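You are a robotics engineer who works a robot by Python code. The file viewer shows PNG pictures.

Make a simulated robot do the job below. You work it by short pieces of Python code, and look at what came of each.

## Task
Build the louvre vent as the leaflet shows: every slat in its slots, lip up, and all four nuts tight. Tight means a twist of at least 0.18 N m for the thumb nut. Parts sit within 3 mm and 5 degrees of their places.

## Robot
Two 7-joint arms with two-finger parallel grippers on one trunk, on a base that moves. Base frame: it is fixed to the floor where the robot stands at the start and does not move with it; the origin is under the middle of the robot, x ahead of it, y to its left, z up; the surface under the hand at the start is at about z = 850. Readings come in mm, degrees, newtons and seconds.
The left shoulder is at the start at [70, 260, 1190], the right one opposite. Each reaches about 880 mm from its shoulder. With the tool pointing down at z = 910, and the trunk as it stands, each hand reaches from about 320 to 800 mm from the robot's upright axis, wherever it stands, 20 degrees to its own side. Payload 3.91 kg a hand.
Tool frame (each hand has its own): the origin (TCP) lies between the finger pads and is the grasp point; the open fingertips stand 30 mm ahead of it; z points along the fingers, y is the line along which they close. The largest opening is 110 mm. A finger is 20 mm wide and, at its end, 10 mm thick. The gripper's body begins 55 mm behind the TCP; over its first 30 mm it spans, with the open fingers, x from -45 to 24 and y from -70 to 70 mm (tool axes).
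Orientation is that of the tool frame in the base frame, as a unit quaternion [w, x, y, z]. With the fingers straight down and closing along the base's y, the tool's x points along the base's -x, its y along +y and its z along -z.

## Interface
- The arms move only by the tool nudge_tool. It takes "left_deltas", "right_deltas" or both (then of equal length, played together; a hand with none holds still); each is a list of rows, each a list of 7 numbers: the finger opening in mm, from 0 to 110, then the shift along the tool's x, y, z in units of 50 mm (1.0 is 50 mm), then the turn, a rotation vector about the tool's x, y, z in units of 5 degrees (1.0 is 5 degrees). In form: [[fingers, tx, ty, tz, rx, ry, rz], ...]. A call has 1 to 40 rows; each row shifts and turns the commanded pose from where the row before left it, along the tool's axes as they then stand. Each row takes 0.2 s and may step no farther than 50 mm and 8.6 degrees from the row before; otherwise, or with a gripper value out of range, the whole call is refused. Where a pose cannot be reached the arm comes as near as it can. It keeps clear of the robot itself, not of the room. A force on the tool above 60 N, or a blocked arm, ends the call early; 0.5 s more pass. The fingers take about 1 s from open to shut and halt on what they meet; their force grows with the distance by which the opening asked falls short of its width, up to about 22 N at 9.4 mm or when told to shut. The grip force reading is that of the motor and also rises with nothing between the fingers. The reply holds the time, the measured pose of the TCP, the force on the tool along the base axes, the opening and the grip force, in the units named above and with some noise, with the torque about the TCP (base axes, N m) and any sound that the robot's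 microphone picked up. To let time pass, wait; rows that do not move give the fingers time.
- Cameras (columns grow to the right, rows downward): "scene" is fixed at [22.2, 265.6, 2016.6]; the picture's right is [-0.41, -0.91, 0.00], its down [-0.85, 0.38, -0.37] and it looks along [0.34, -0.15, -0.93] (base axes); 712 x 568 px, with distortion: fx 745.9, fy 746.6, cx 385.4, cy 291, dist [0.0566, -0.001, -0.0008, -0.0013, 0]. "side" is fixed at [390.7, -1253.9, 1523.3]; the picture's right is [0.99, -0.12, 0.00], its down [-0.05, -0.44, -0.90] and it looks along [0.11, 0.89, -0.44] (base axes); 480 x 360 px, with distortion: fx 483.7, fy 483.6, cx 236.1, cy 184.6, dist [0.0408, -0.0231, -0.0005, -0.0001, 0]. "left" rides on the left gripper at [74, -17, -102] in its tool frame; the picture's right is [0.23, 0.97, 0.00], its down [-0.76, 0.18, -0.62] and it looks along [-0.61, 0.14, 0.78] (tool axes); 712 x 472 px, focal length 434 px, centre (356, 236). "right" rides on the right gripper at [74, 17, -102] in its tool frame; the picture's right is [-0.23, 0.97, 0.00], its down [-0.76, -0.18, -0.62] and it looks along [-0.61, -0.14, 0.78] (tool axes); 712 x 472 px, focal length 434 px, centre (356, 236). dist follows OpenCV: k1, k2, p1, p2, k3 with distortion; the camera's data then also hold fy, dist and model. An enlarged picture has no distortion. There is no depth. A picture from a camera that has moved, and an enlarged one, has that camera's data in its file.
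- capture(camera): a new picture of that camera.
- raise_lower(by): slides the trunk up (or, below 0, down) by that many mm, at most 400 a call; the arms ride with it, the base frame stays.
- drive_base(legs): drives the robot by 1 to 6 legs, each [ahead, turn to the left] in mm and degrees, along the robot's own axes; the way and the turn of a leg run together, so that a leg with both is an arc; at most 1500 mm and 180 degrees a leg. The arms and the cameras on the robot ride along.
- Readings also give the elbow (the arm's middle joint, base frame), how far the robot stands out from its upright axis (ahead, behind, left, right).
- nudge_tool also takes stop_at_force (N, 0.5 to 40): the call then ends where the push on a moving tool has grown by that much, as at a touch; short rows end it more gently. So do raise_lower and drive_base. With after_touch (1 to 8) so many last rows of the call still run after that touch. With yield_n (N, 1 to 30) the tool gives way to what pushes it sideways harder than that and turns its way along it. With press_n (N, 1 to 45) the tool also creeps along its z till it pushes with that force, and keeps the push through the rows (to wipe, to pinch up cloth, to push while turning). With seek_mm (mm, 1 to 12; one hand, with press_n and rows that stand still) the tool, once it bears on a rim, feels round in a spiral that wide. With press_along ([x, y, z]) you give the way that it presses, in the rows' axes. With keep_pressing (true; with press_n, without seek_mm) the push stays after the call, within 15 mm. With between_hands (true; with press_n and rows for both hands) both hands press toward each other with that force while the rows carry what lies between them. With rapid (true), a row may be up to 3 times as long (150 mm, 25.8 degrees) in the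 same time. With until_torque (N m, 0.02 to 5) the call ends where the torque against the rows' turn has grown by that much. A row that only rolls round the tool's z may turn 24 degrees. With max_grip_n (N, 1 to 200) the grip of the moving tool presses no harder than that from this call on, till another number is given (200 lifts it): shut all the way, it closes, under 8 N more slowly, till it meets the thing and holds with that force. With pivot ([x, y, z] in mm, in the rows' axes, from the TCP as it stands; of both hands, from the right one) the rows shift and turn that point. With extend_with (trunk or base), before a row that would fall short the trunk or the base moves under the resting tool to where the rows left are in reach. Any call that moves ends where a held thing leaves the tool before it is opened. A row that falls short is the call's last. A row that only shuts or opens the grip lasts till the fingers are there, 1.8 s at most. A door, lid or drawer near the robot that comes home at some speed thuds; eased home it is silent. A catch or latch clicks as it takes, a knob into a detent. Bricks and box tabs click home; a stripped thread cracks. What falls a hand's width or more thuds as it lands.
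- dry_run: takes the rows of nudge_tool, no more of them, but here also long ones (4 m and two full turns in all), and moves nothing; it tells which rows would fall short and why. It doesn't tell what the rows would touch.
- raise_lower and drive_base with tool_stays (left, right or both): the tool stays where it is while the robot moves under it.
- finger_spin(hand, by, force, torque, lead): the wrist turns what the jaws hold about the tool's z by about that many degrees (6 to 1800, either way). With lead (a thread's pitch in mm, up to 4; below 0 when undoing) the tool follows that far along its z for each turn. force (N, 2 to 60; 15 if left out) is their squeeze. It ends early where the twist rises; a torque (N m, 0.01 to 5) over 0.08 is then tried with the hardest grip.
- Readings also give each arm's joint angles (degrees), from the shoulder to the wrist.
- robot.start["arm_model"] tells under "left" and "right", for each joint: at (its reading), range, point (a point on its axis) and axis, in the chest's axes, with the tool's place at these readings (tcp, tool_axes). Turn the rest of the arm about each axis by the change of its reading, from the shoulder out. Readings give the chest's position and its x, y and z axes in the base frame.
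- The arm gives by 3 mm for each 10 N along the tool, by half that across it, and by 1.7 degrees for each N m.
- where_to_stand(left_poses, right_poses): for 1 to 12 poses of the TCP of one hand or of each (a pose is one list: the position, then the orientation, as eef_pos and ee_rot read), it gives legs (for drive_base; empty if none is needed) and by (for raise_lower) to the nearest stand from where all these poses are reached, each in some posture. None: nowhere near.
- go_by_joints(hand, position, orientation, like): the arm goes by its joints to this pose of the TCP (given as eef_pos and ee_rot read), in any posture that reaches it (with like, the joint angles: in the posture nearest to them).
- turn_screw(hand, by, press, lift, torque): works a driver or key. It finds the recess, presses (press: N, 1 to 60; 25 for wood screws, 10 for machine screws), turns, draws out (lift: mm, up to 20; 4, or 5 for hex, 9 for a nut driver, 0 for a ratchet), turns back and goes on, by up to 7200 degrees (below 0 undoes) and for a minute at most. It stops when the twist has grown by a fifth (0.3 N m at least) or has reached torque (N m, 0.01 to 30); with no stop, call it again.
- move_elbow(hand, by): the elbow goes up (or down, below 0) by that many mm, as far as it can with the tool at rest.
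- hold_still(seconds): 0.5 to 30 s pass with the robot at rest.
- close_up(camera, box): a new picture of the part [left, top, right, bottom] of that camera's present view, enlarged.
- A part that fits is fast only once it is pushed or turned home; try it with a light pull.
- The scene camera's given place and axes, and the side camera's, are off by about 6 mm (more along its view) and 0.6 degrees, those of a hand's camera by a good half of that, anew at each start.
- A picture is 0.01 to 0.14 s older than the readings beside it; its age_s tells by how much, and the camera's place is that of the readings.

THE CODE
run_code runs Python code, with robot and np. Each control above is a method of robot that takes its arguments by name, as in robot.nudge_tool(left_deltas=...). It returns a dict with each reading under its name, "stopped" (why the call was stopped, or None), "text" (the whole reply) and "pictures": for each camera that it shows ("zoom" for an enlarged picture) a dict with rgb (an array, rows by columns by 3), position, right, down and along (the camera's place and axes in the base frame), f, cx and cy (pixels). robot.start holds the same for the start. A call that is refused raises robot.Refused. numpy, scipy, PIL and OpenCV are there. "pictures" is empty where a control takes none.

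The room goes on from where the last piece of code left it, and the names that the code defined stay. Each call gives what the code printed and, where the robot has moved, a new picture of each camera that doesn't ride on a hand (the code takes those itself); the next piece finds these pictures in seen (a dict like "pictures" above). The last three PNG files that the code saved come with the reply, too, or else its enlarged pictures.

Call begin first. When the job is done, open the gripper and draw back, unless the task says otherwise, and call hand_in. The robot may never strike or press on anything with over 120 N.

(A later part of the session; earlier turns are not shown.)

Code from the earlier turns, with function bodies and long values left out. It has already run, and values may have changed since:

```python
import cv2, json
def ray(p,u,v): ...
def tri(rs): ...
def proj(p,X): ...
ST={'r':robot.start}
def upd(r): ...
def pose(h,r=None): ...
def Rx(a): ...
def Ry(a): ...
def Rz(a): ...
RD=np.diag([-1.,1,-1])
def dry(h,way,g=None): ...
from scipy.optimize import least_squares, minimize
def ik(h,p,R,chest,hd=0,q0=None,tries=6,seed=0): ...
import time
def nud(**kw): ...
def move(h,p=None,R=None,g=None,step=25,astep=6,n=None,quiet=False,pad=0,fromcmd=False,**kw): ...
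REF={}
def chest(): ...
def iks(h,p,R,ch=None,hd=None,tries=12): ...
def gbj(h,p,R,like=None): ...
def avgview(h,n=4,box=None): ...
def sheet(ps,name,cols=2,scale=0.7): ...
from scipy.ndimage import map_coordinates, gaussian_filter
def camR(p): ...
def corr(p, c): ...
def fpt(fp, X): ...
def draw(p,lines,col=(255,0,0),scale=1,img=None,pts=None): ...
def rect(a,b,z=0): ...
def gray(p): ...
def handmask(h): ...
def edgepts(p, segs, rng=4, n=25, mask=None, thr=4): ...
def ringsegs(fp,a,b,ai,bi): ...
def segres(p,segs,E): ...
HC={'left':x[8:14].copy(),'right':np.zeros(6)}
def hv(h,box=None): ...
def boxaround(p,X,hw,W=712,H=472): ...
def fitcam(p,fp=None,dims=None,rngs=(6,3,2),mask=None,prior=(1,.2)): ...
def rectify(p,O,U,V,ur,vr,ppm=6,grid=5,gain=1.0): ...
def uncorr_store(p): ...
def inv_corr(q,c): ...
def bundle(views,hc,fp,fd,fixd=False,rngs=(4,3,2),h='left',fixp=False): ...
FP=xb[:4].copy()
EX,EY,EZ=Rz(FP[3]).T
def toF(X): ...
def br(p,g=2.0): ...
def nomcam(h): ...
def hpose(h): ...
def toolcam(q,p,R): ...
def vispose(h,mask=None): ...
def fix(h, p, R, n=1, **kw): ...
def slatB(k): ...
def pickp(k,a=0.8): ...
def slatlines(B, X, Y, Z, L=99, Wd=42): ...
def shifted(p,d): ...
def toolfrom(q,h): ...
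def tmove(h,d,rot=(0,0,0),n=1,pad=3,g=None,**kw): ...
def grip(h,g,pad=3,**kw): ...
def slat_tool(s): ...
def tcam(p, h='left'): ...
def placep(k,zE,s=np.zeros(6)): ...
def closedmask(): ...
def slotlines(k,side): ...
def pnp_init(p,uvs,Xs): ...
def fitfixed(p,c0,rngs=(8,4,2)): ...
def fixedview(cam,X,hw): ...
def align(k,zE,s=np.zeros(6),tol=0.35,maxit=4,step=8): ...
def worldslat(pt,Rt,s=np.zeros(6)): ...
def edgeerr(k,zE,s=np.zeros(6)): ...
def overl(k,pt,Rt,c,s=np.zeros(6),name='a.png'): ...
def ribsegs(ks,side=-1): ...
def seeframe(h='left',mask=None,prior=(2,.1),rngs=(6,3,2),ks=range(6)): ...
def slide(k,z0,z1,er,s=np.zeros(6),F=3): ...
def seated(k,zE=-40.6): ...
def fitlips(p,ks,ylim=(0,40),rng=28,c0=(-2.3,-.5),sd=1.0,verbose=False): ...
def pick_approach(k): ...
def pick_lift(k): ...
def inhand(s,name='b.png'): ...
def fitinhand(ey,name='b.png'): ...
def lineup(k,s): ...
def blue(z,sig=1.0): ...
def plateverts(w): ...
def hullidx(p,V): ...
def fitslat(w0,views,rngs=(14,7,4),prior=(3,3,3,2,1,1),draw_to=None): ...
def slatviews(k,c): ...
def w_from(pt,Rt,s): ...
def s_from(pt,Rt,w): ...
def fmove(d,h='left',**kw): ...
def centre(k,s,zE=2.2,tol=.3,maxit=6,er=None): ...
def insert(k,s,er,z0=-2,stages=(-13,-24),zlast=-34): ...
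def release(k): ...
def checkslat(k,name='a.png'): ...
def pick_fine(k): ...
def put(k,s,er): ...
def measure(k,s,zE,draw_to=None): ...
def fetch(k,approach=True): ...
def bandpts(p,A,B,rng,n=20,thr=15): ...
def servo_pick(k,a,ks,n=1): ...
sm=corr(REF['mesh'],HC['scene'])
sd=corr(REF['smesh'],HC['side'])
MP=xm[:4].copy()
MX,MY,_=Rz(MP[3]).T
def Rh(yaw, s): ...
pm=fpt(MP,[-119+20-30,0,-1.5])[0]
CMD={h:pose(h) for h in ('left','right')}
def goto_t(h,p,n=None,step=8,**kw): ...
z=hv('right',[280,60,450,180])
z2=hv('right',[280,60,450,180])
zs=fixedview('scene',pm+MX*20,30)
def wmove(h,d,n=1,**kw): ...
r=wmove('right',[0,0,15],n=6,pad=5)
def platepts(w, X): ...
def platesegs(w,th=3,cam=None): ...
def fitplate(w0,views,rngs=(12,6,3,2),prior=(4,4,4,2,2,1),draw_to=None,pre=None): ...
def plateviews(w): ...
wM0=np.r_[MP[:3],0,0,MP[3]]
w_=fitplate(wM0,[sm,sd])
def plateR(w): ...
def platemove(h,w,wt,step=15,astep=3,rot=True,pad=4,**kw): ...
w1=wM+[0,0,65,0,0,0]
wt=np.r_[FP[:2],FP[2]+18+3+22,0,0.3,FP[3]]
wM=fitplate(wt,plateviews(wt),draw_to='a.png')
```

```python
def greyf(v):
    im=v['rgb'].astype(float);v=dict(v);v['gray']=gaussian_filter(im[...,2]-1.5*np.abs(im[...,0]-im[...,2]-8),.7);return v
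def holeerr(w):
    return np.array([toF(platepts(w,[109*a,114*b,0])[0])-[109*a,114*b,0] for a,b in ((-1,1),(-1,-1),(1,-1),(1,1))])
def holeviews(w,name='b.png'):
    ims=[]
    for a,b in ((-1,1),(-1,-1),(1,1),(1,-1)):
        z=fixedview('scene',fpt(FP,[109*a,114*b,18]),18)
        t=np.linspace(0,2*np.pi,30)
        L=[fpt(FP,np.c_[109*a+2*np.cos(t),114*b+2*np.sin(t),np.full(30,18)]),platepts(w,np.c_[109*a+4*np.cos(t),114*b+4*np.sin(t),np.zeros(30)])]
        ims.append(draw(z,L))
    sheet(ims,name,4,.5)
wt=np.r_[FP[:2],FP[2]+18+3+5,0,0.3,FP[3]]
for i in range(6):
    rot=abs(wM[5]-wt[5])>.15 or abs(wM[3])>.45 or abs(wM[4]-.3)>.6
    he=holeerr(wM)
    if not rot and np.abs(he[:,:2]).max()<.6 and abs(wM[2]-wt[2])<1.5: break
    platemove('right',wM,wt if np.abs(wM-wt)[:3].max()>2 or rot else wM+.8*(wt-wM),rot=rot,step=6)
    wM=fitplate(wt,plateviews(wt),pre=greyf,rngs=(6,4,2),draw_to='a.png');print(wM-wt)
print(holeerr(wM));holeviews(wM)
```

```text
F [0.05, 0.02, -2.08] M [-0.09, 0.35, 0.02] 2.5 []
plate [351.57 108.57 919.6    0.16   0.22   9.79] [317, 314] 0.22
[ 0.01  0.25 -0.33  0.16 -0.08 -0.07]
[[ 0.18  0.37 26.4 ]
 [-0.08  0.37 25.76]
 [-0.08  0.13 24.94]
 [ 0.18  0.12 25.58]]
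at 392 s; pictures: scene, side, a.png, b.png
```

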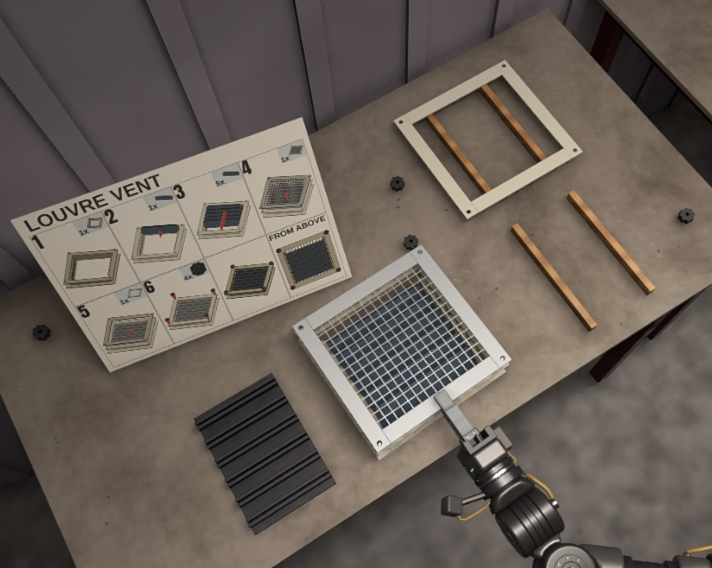

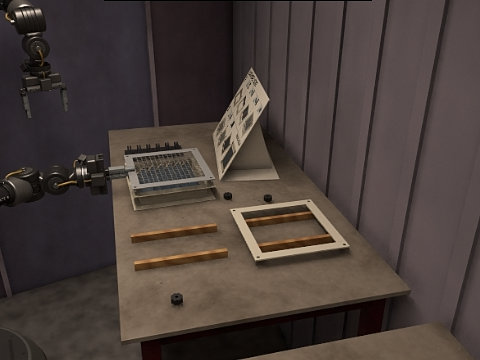

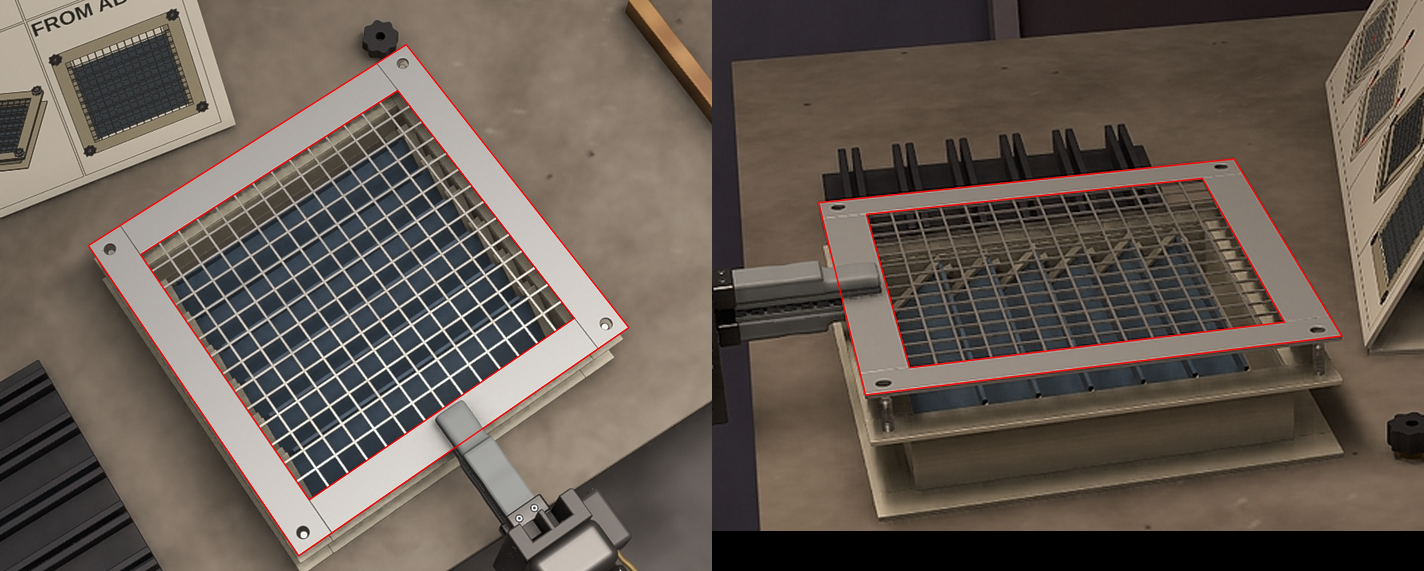

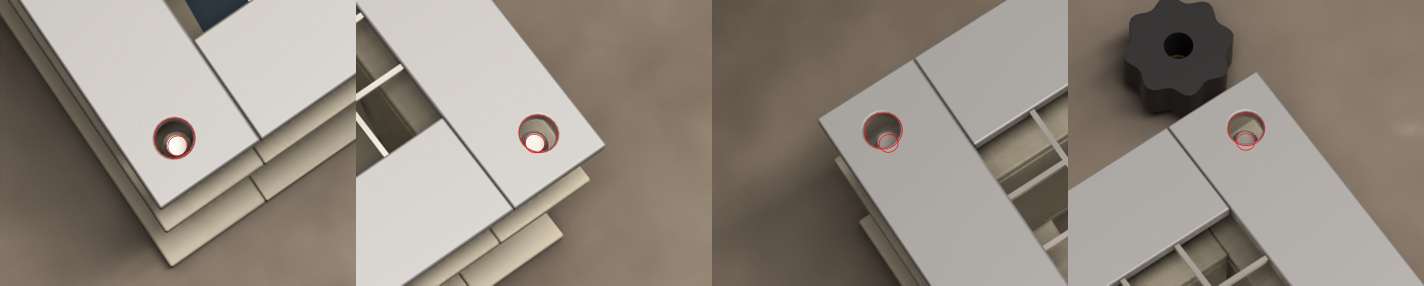

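```python
r=wmove('right',[0,-.2,-10.5],n=7,stop_at_force=1.5,pad=4);print(r.get('right_mean force'),r['right_moment'])
wM=fitplate(wM-[0,0,10,0,0,0],plateviews(wM),pre=greyf,rngs=(6,4,2),draw_to='a.png');print(holeerr(wM));holeviews(wM)
```

```text
[0.31, 0.12, -2.14] [-0.09, 0.28, 0.0]
plate [351.19 108.05 909.31   0.16   0.21   9.79] [317, 303] 0.22
[[-0.29 -0.09 16.1 ]
 [-0.54 -0.09 15.45]
 [-0.54 -0.32 14.67]
 [-0.29 -0.32 15.32]]
at 395 s; pictures: scene, side, a.png, b.png
```

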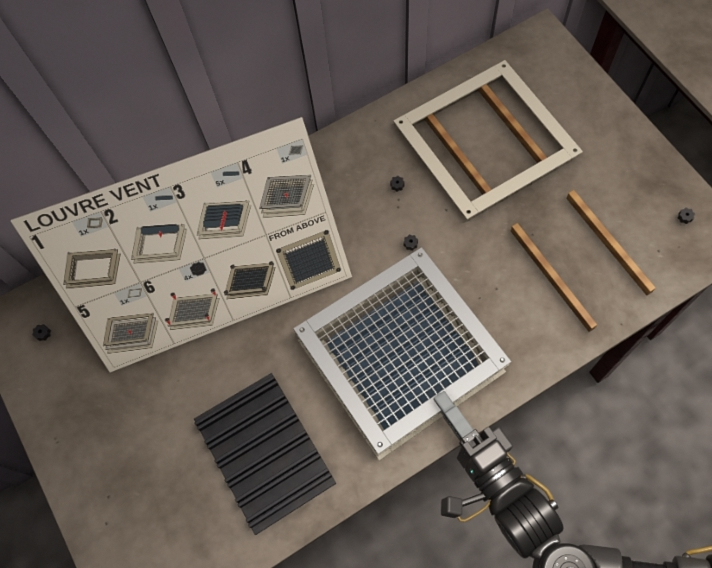

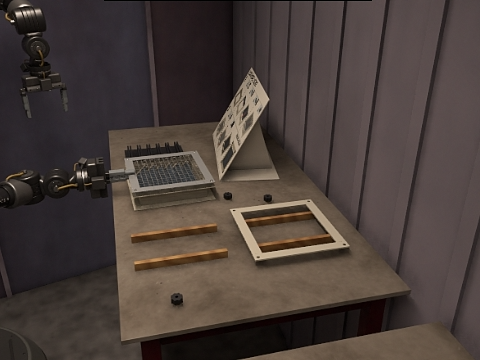

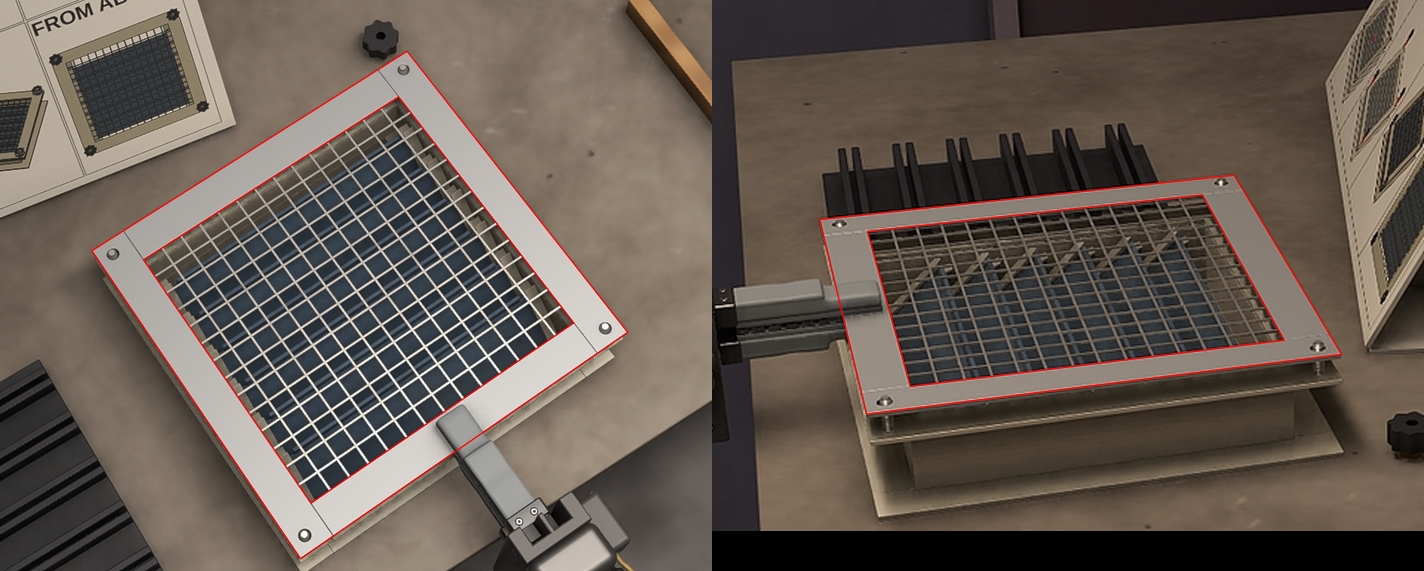

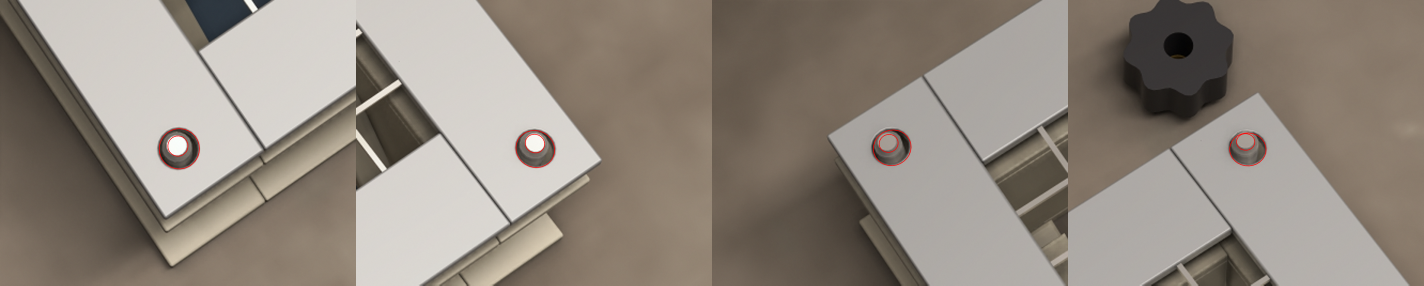

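```python
r=wmove('right',[0,0,.8],g=6,pad=4);print(r.get('right_mean force'),r['right_moment'],r['right_gripper_width'])
r=wmove('right',-EX*32,n=11,stop_at_force=3,pad=3);print(r.get('right_mean force'),r['right_moment'],r['text'][-200:] if r['stopped'] else '')
wM=fitplate(np.r_[FP[:2],FP[2]+3,0,0,FP[3]],plateviews(wM),pre=greyf,rngs=(6,4,2),draw_to='a.png');print(holeerr(wM))
```

```text
[0.11, 0.03, -0.98] [-0.01, 0.01, 0.03] 5.4
[-0.02, 0.26, 0.07] [0.0, -0.01, -0.01] 
plate [350.74 108.14 896.96   0.02   0.1    9.87] [320, 319] 0.19
[[-0.87 -0.07  3.25]
 [-0.8  -0.07  3.19]
 [-0.8  -0.01  2.81]
 [-0.87 -0.01  2.86]]
at 399 s; pictures: scene, side, a.png
```

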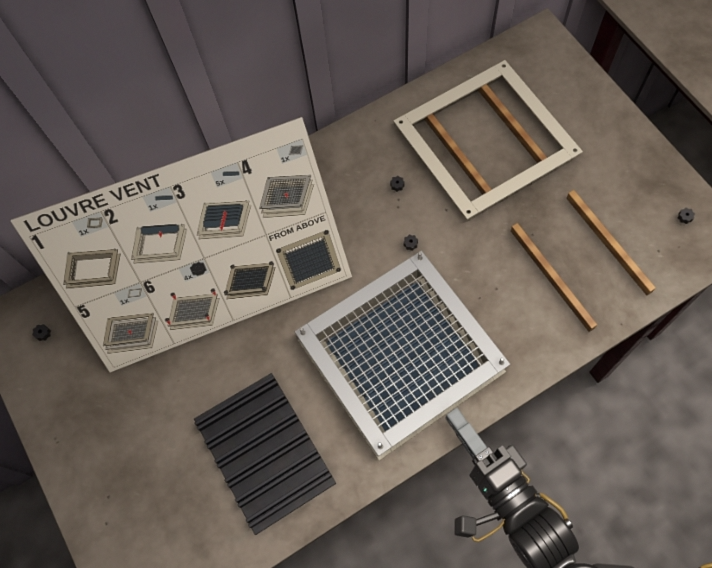

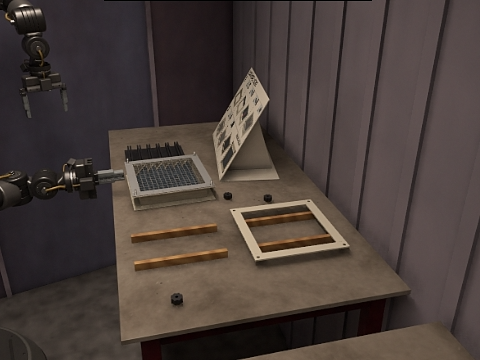

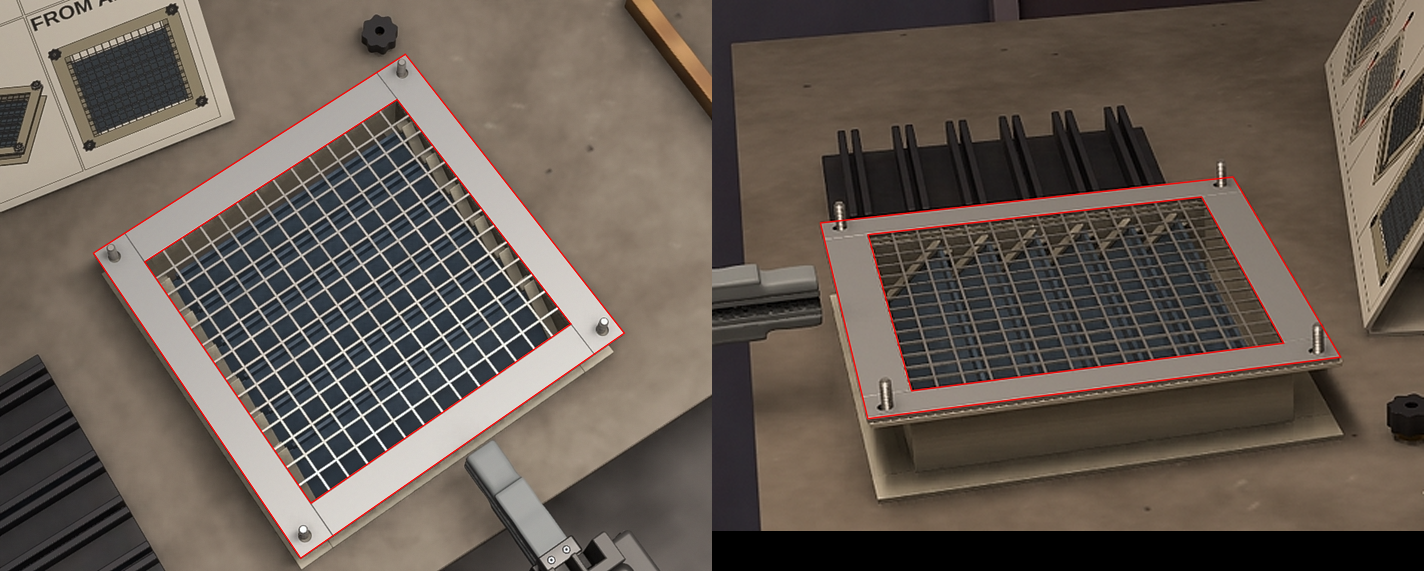

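```python
move('right',[150,-60,1030],Rh(FP[3],1),step=30,quiet=True)
sc=corr(REF['cover'],HC['scene']);sdc=corr(REF['scover'],HC['side'])
cc={}
f=corr(REF['scene'],HC['scene']);g_=corr(REF['side'],HC['side'])
for k,a,b in (('FL',(394,121),(310,200)),('FR',(504,61),(349,246)),('NR',(582,151),(255,260)),('NL',(467,218),(230,209))):
    X,e=tri([ray(f,*a),ray(g_,*b)]);cc[k]=X;print(k,X,e)
Cn=np.mean(list(cc.values()),0);d=cc['FL']+cc['FR']-cc['NL']-cc['NR']
print(np.linalg.norm(d)/2,np.linalg.norm(cc['FL']+cc['NL']-cc['FR']-cc['NR'])/2)
wC=np.r_[Cn[:2],872,0,0,np.degrees(np.arctan2(d[1],d[0]))]
wC=fitplate(wC,plateviews(wC),draw_to='a.png')
pc=platepts(wC,[-107,0,23])[0];pcf=fpt(FP,[-107,0,35])[0];print(pc,pcf)
qn=[80,20,-105,90,-60,0,60.]
for x in (-230,-170):
  for y in (0,80):
    for hd in (0,15):
      for cz in (1300,1400):
        out=[]
        for p,yw in ((pc,wC[5]),(pc+[0,0,70],wC[5]),(pcf,FP[3]),(pcf+[0,0,40],FP[3])):
            q,e,mg=ik('right',p,Rz(yw+90)@RD,[x,y,cz],hd,q0=qn,tries=1); out.append(round(mg) if e<2 else -round(e))
        print(x,y,hd,cz,out)
```

```text
FL [754.83 -67.01 871.34] [0.71, 0.71]
FR [ 786.75 -309.5   871.67] [0.48, 0.48]
NR [ 552.24 -341.49  872.86] [1.3, 1.3]
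NL [520.79 -96.81 873.63] [0.38, 0.38]
236.31399021246858 245.63437252730807
plate [ 653.73 -204.22  872.84   -0.     -0.08    7.38] [286, 285] 0.12
[ 547.58 -217.96  895.68] [246.14  90.01 928.93]
-230 0 0 1300 [-52, -43, 6, 7]
-230 0 0 1400 [-75, -57, 5, 5]
-230 0 15 1300 [-8, 0, 21, 21]
-230 0 15 1400 [-29, -13, 20, 20]
-230 80 0 1300 [-51, -42, 18, 18]
-230 80 0 1400 [-74, -56, 18, 18]
-230 80 15 1300 [-9, -3, 21, 21]
-230 80 15 1400 [-29, -14, 21, 21]
-170 0 0 1300 [-14, -6, 7, 7]
-170 0 0 1400 [-35, -19, 7, 7]
-170 0 15 1300 [19, 17, 21, 21]
-170 0 15 1400 [17, 20, 19, 20]
-170 80 0 1300 [-13, -6, 18, 18]
-170 80 0 1400 [-34, -18, 18, 18]
-170 80 15 1300 [19, 16, 21, 21]
-170 80 15 1400 [15, 20, 20, 20]
at 401 s; pictures: scene, side, a.png
```

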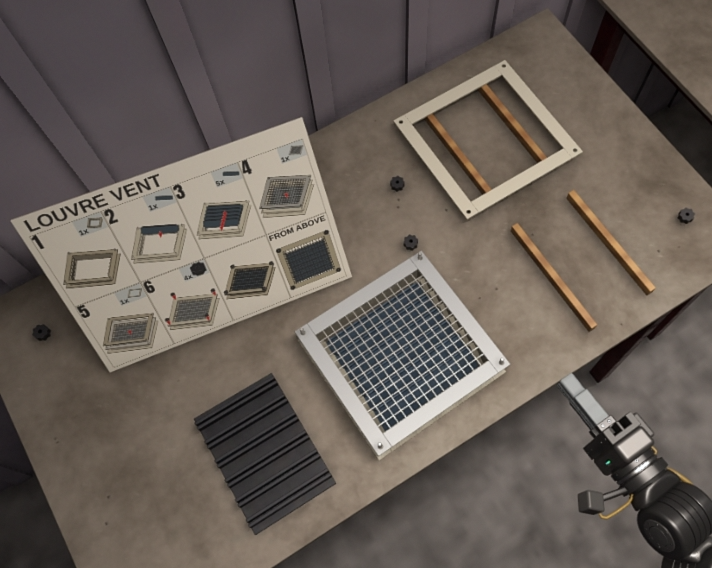

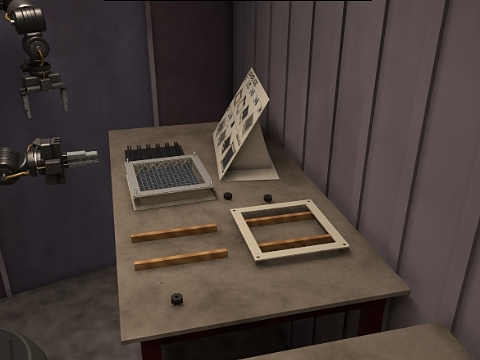

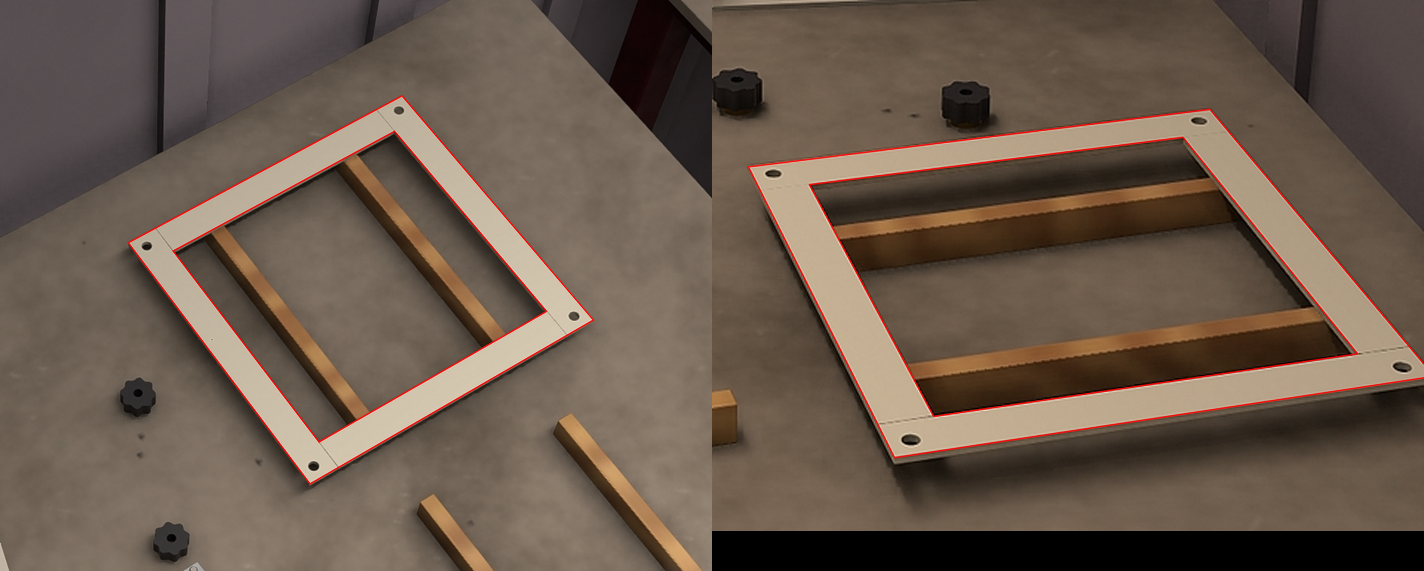

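```python
Rc=Rz(wC[5]+90)@RD
o=iks('right',[150,-170,1060],Rc,tries=8)
gbj('right',[150,-170,1060],Rc,o[0][0])
r=upd(robot.raise_lower(by=50))
r=upd(robot.drive_base(legs=[[225,0]]));print(r['stopped'],r['robot x, y, heading'],r['left_elbow'],r['left_eef_pos'],r['right_eef_pos'],r['chest position'])
CMD={h:pose(h) for h in ('left','right')}
dry('right',[(pc+[0,0,80],Rc),(pc,Rc),(pc+[0,0,70],Rc),(pcf+[0,0,40],Rz(FP[3]+90)@RD),(pcf,Rz(FP[3]+90)@RD)]);
```

```text
[ 116.   49. -124.  123.  -69.    6.   82.] mg 15 elbow [ 101. -387. 1406.]
    [-54. 138.  37. 123. -54.   8.  84.] mg 9 elbow [  94. -359. 1457.]
    [122. -17. 135. 124.  46.   9.  95.] mg 6 elbow [  49.  -21. 1481.]
right [ 149.2 -170.1 1061. ] rv [-0.13 -0.13 97.54] F [-0.9, -0.7, 0.3] M [0.03, 0.01, 0.07] w 5.2 0.0 q [ 117.   49. -126.  123.  -68.    6.   82.]
None [-161.3, 85.8, 20.1] [52.8, 638.7, 1428.8] [177.9, 455.4, 1093.5] [368.0, -89.9, 1110.9] [-162.0, 83.1, 1356.1]
every row is in reach
at 409 s; pictures: scene, side
```

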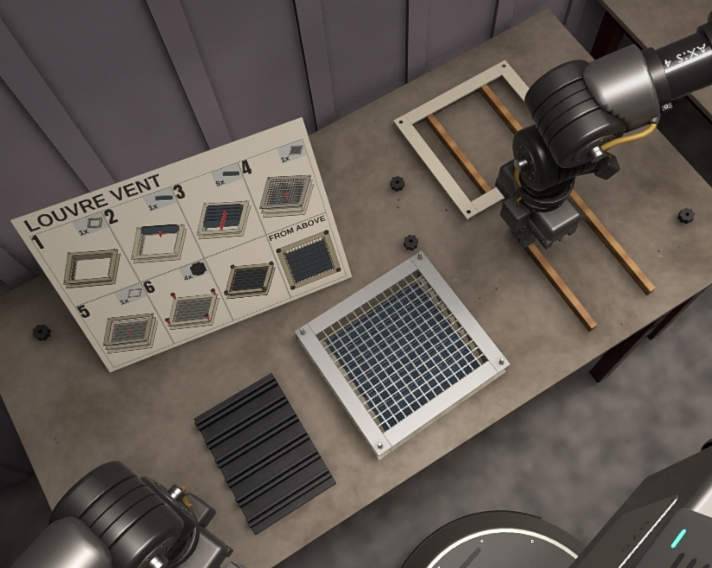

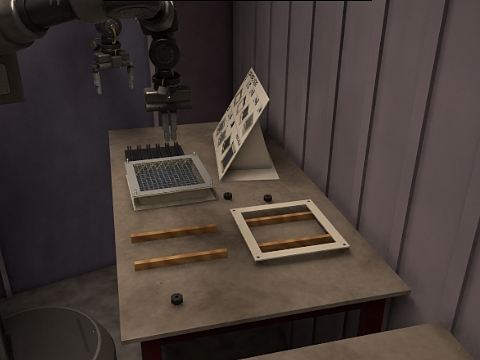

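```python
move('right',pc+[0,0,40],Rc,g=38,step=30,pad=4)
def fingermask(h,w):
    m=np.ones((472,712),np.uint8);t=tcam({'f':433.7,'cx':356.,'cy':236.},h)
    for s in (-1,1):
        P=np.array([[x,s*y,z] for x in (-13,13) for (y,z) in ((w/2-1.5,33),(w/2+13,33),(w/2+18,3),(w/2-1.5,-58),(w/2+20,-58))])
        cv2.fillConvexPoly(m,cv2.convexHull(proj(t,P).astype(np.int32)),0)
    cv2.fillPoly(m,[np.array([(0,258),(712,358),(712,472),(0,472)] if h=='left' else [(0,342),(712,236),(712,472),(0,472)],np.int32)],0)
    return m
f=hv('right');mk=fingermask('right',38)
c,e,n=fitcam(f,np.r_[wC[:3],wC[5]],mask=mk,prior=(2,.1));q=corr(f,c);pt,Rt=toolfrom(q,'right');print(c,e,n,pt-pc,(pt-pc)@Rz(wC[5]))
sheet([draw(q,[s[:2] for s in platesegs(wC)])],'a.png',1,1.3)
```

```text
right [ 549.2 -214.6  934.8] rv [-0.13 -0.26 97.54] F [0.0, 0.4, 0.2] M [-0.01, 0.0, 0.01] w 38.4 0.0 q [  85.   45. -123.   59.  -56.   15.   32.]
{'left_mean force': [0.27, -0.1, 0.0], 'right_mean force': [0.37, 0.03, -0.02], "right joints allow a turn about the tool's z of": [160.0, -210.0]}
   err [ 1.62  3.36 -0.88] [ 0.1  -0.24  0.16]
[ 0.85  0.78 -1.92 -0.06 -0.06 -0.23] 0.29438651939758387 61 [ 0.42  2.99 38.78] [ 0.8   2.91 38.78]
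at 412 s; pictures: scene, side, a.png
```

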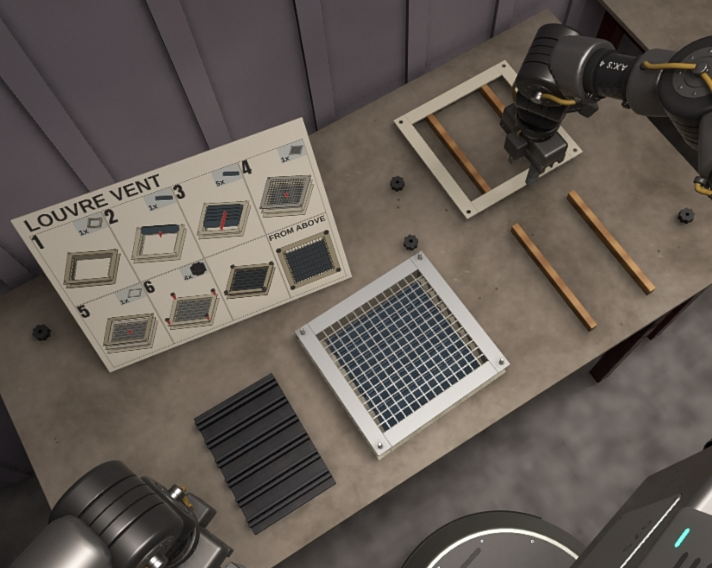

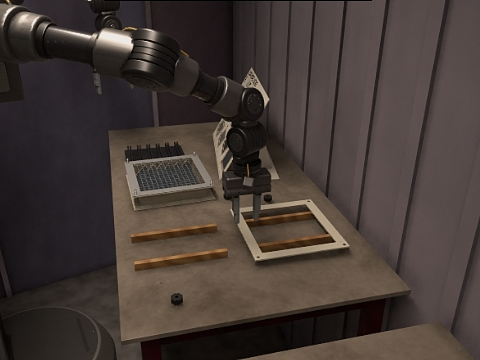

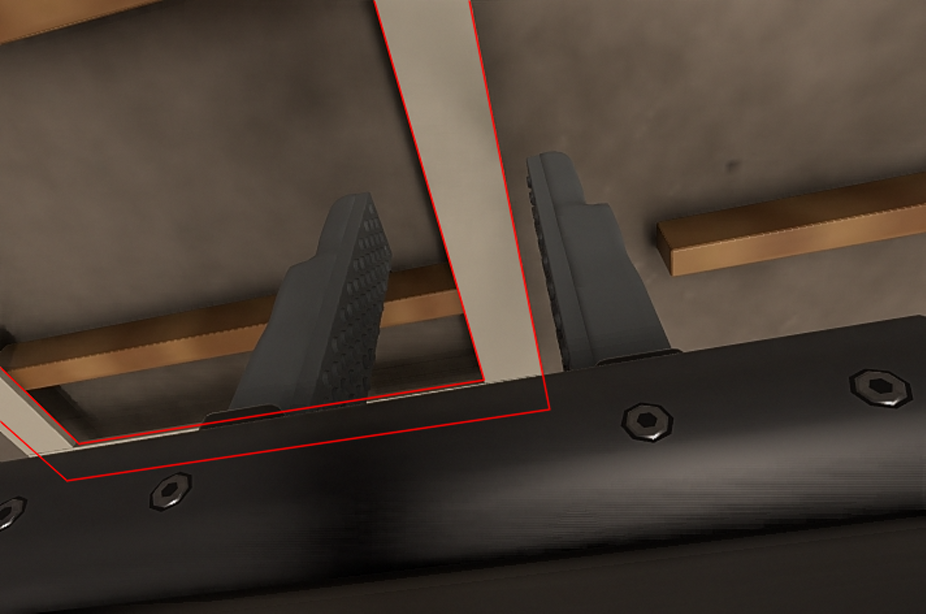

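```python
r=wmove('right',pc-pt-[0,0,.7],n=6,stop_at_force=3);print(pose('right')[0]-pc)
grip('right',28,pad=1);r=grip('right',0,pad=5)
r=wmove('right',[0,0,12],n=6,pad=4);print(r['right_mean force'],r['right_moment'],r['right_gripper_width'])
w1=fitplate(wC+[0,0,9,0,1.5,0],plateviews(wC),prior=(2,2,4,1,3,1),draw_to='a.png')
r=upd(robot.hold_still(seconds=4));print(r['right_mean force'],r['right_moment'],r['right_gripper_width'])
w2=fitplate(w1,plateviews(wC),prior=(2,2,4,1,3,1),draw_to='a.png')
```

```text
[-0.28 -3.24  1.22]
grip right 28.1 0.1 [0.26, -0.3, 0.34] [0.0, 0.01, 0.01] None {}
grip right 23.8 21.5 [1.0, -0.15, 0.35] [0.0, 0.02, 0.0] None {}
[-0.07, 0.09, -4.64] [-0.07, 0.27, -0.02] 23.8
plate [ 653.36 -204.55  877.95    0.01    2.59    7.5 ] [191, 265] 0.09
[0.34, 0.14, -4.55] [-0.03, 0.24, 0.02] 23.8
plate [ 653.35 -204.57  877.93    0.01    2.59    7.51] [191, 266] 0.09
at 423 s; pictures: scene, side, a.png
```

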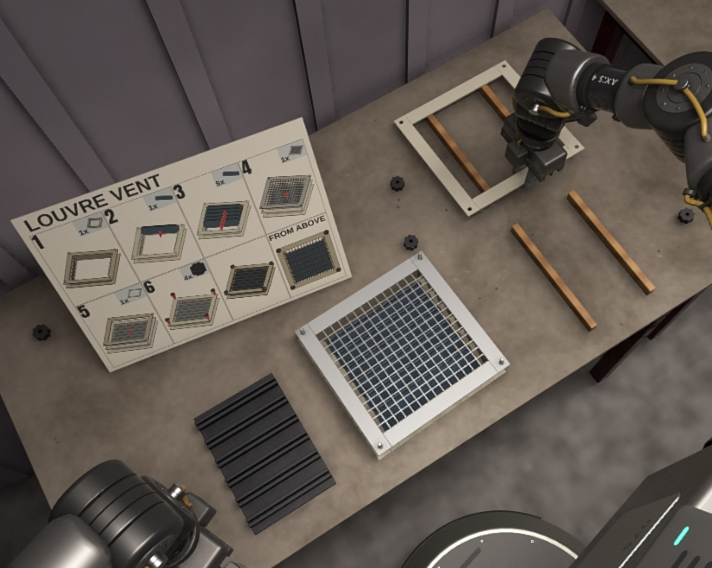

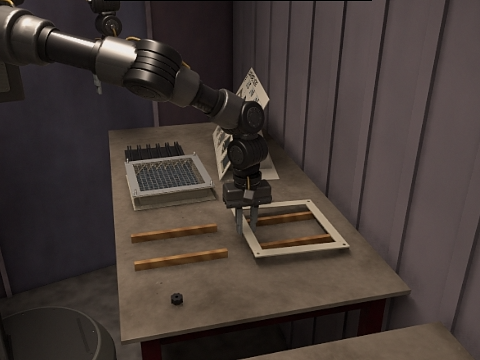

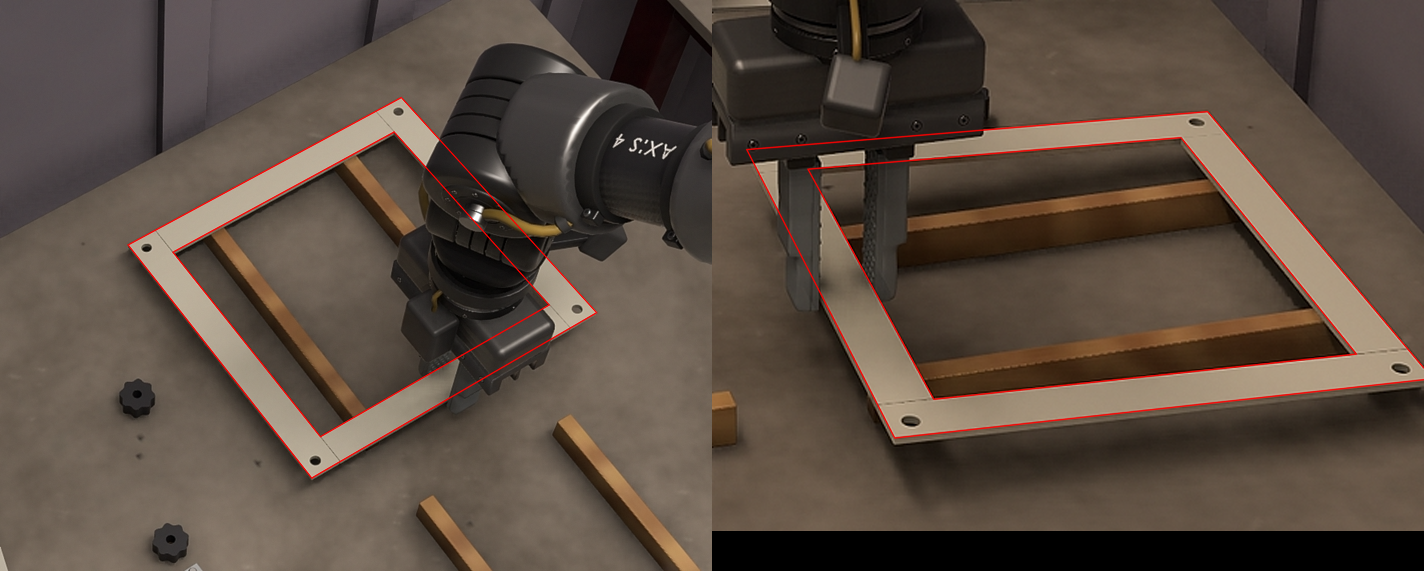

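```python
r=wmove('right',[0,0,-10.5],n=6,pad=4);print(r['right_mean force'],r['right_moment'])
grip('right',28,pad=2);grip('right',38,pad=1)
r=wmove('right',[0,0,120],n=5,pad=1)
r=move('right',[430,-300,1060],Rc,step=35,quiet=True,pad=2)
wC=fitplate(wC,plateviews(wC),draw_to='a.png')
def gp(w,side,dz=23): return platepts(w,[0,112*side,dz])[0]
wF=np.r_[FP[:2],FP[2]+12,0,0,FP[3]]
print(gp(wC,1),gp(wC,-1),gp(wF,1),gp(wF,-1))
def mgn(h,p,R,ch,hd):
    q,e,mg=ik(h,p,R,ch,hd,q0=[85,20,-115,80,-60,5,0],tries=1); return round(mg) if e<2 else -round(e)
t0=time.time()
for hd in (0,15,30):
  for x,y in ((0,-120),(0,-220),(-60,-150),(-60,-250)):
      for cz in (1350,):
        out=[]
        for w in (wC,wF):
            out.append([mgn('left',gp(w,1),Rz(w[5]+180)@RD,[x,y,cz],hd),mgn('right',gp(w,-1),Rz(w[5]+180)@RD,[x,y,cz],hd)])
        print(hd,x,y,cz,out)
print(time.time()-t0)
```

```text
[-0.26, -0.72, -2.54] [0.06, -0.22, -0.03]
grip right 27.7 0.1 [0.12, -0.08, -0.4] [0.01, -0.02, 0.03] None {}
grip right 37.6 0.1 [-0.04, 0.11, -0.22] [-0.02, -0.01, 0.0] None {}
plate [ 654.04 -204.13  872.84   -0.01   -0.08    7.3 ] [286, 300] 0.11
[639.77 -93.04 895.83] [ 668.25 -315.22  895.85] [332.39 218.67 928.93] [370.73  -2.03 928.93]
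0 0 -120 1350 [[-5, 11], [16, 2]]
0 0 -220 1350 [[19, -7], [20, -41]]
0 -60 -150 1350 [[-33, -34], [20, -4]]
0 -60 -250 1350 [[-17, -48], [20, -62]]
15 0 -120 1350 [[-63, 21], [20, 16]]
15 0 -220 1350 [[-31, 21], [20, 3]]
15 -60 -150 1350 [[-85, 20], [21, 15]]
15 -60 -250 1350 [[-63, -3], [21, 0]]
30 0 -120 1350 [[-119, 23], [21, 20]]
30 0 -220 1350 [[-85, 22], [21, 19]]
30 -60 -150 1350 [[-145, 22], [21, 21]]
30 -60 -250 1350 [[-116, 21], [21, 19]]
5.821422576904297
at 431 s; pictures: scene, side, a.png
```

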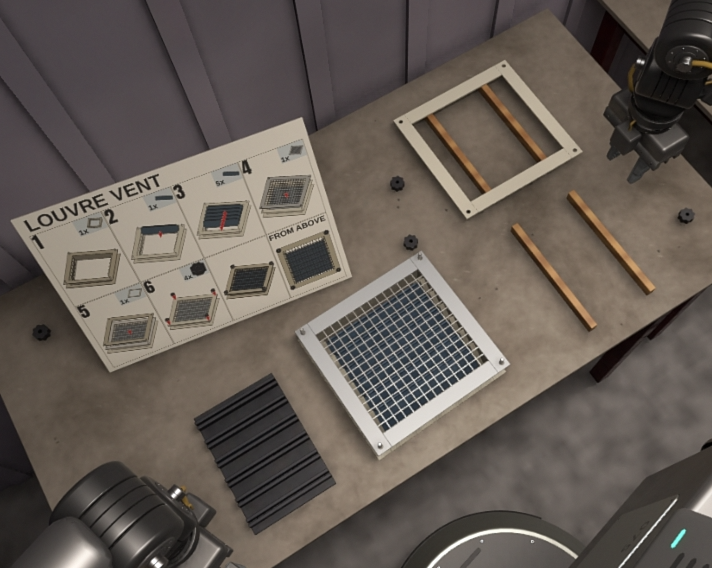

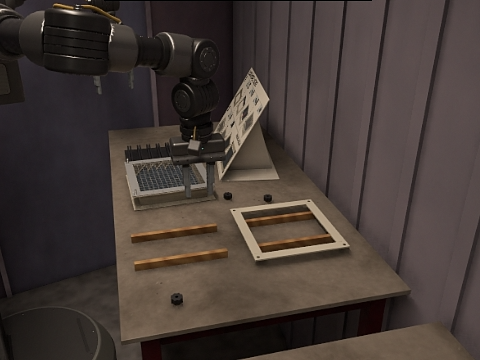

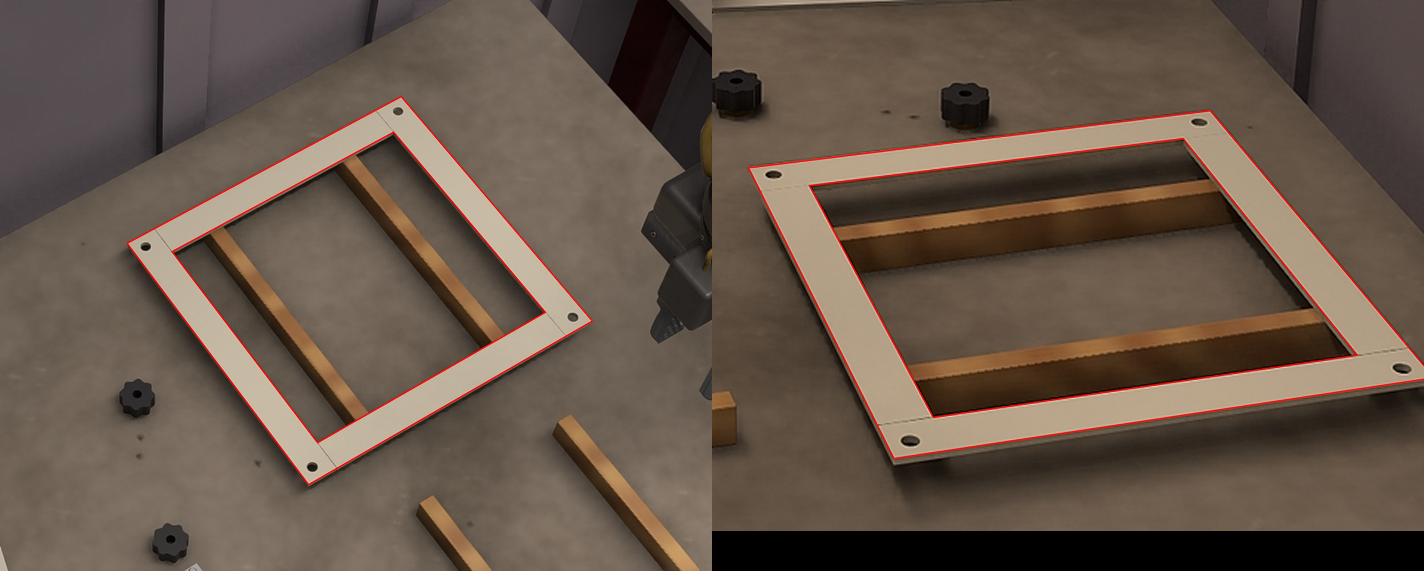

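```python
out=[]
for hd in (-25,-15,-5):
  for x in (0,50):
    for y in (-50,-120,-190):
      cz=1360
      a=[mgn('left',gp(wC,1),Rz(wC[5]+180)@RD,[x,y,cz],hd),mgn('right',gp(wC,-1),Rz(wC[5]+180)@RD,[x,y,cz],hd)]
      if min(a)<8: print(hd,x,y,a);continue
      bs=[]
      for D in (150,280):
          ch=[x-D*np.cos(np.radians(hd)),y-D*np.sin(np.radians(hd)),cz]
          bs.append([mgn('left',gp(wF,1),Rz(wF[5]+180)@RD,ch,hd),mgn('right',gp(wF,-1),Rz(wF[5]+180)@RD,ch,hd)])
      print(hd,x,y,a,bs)
```

```text
-25 0 -50 [21, -70]
-25 0 -120 [22, -77]
-25 0 -190 [22, -81]
-25 50 -50 [22, -38]
-25 50 -120 [22, -46]
-25 50 -190 [22, -49]
-15 0 -50 [19, -39]
-15 0 -120 [20, -42]
-15 0 -190 [21, -50]
-15 50 -50 [20, -8]
-15 50 -120 [21, -11]
-15 50 -190 [22, -21]
-5 0 -50 [-11, -8]
-5 0 -120 [11, -11]
-5 0 -190 [19, -19]
-5 50 -50 [8, 20] [[20, 8], [21, -17]]
-5 50 -120 [19, 19] [[20, -7], [21, -37]]
-5 50 -190 [21, 11] [[21, -46], [21, -75]]
at 431 s; pictures: none, as the robot has not moved
```

```python
for hd in (4,10):
  for x in (40,75):
    for y in (-80,-130):
      row=[]
      for cz in (1330,1420):
        row.append([[mgn('left',gp(w,1),Rz(w[5]+180)@RD,[x,y,cz],hd),mgn('right',gp(w,-1),Rz(w[5]+180)@RD,[x,y,cz],hd)] for w in (wC,wF)])
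      print(hd,x,y,row)
```

```text
4 40 -80 [[[-9, 21], [8, 9]], [[-27, 23], [21, 10]]]
4 40 -130 [[[6, 20], [10, 3]], [[-10, 22], [22, 4]]]
4 75 -80 [[[3, 21], [2, 6]], [[-12, 23], [17, 9]]]
4 75 -130 [[[13, 21], [4, 0]], [[4, 23], [19, 3]]]
10 40 -80 [[[-34, 21], [12, 13]], [[-34, 24], [21, 15]]]
10 40 -130 [[[-15, 21], [14, 8]], [[-33, 23], [22, 9]]]
10 75 -80 [[[-9, 21], [6, 10]], [[-15, 24], [20, 13]]]
10 75 -130 [[[1, 21], [8, 5]], [[-16, 24], [21, 7]]]
at 431 s; pictures: none, as the robot has not moved
```

```python
for n,a,b in (('topR',(302,118),(269,99)),('botR',(352,277),(220,179)),('topL',(11,220),(251,68))):
    print(n,*tri([ray(f_,*a) for f_ in [corr(REF['scene'],HC['scene'])]]+[ray(corr(REF['side'],HC['side']),*b)]))
for ch,hd,w in (([55,-160,1340],4,wC),([-55,-168,1380],15,wF),([-55,-140,1380],17,wF)):
    print([[mgn(h,gp(w,s,23+dz),Rz(w[5]+180)@RD,ch,hd) for dz in (0,60)] for h,s in (('left',1),('right',-1))])
ch,hd=chest()
for h,s in (('left',1),('right',-1)):
    p=Rz(hd)@[420,170*s,0]+[ch[0],ch[1],1130]
    r=move(h,p,Rz(hd+183)@RD,g=38,step=35,astep=8,pad=1)
print(r['stands out'],r['left_elbow'],r['right_elbow'])
```

```text
topR [ 661.63  121.14 1115.76] [0.44, 0.44]
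botR [511.92 125.41 859.  ] [1.65, 1.65]
topL [ 673.11  539.67 1113.74] [1.73, 1.73]
[[15, 17], [21, 20]]
[[21, 20], [12, 12]]
[[21, 20], [18, 19]]
left [ 173.4  387.4 1129.6] rv [  -0.     -0.   -156.93] F [0.3, -0.6, -0.4] M [-0.03, 0.02, 0.0] w 37.2 0.0 q [ 112.   24. -113.  127.  -68.    8.   14.]
{"left joints allow a turn about the tool's z of": [180.0, -150.0]}
   err [-1.1   0.82 -0.4 ] [ 0.    0.   -0.03]
right [ 295.9   67.2 1127.7] rv [   0.16   -0.32 -157.04] F [0.4, -0.4, 1.0] M [0.0, 0.01, 0.0] w 37.6 0.0 q [ 110.   25. -110.  127.  -71.    8.    7.]
{"right joints allow a turn about the tool's z of": [160.0, -180.0]}
   err [ 4.56 -0.09 -2.3 ] [-0.2  -0.16 -0.14]
[524.0, 284.0, 460.0, 467.0] [84.5, 586.8, 1480.0] [359.4, -148.3, 1466.7]
at 437 s; pictures: scene, side
```

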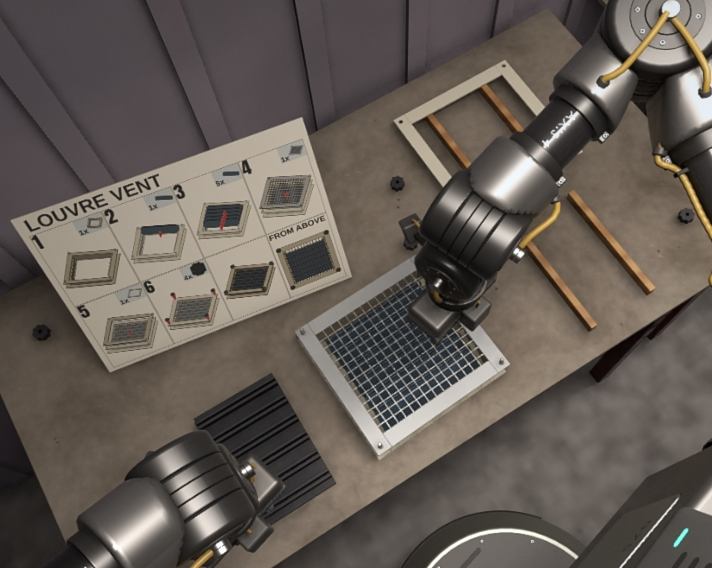

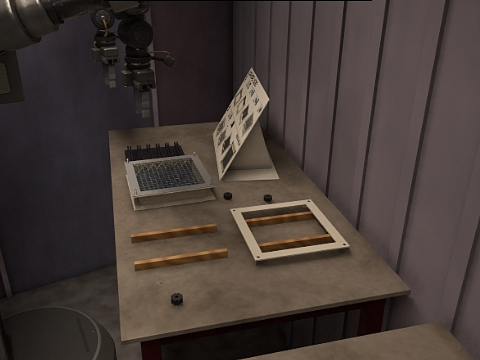

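```python
def drive_to(x,y,hd,rev=False,**kw):
    x0,y0,h0=ST['r']['robot x, y, heading']
    d=np.hypot(x-x0,y-y0);a=np.degrees(np.arctan2(y-y0,x-x0))
    if rev: a=a+180;d=-d
    wr=lambda t:(t+180)%360-180
    for leg in ([0,wr(a-h0)],[d,0],None):
        if leg is None: leg=[0,wr(hd-ST['r']['robot x, y, heading'][2])]
        r=upd(robot.drive_base(legs=[[float(v) for v in leg]],**kw));print(leg,r['stopped'],r['robot x, y, heading'])
        if r['stopped']: break
    for h in CMD: CMD[h]=pose(h)
    return r
r=drive_to(55,-155,4)
print(r['chest position'],r['left_eef_pos'],r['right_eef_pos'])
```

```text
[0, np.float64(-68.16804784343492)] None [-160.5, 84.0, -47.4]
[np.float64(323.6824524128548), 0] None [63.9, -156.2, -47.3]
[0, 51.30000000000001] None [57.0, -156.6, 3.8]
[59.4, -156.0, 1358.2] [467.3, 41.7, 1129.3] [493.6, -299.5, 1128.5]
at 447 s; pictures: scene, side
```

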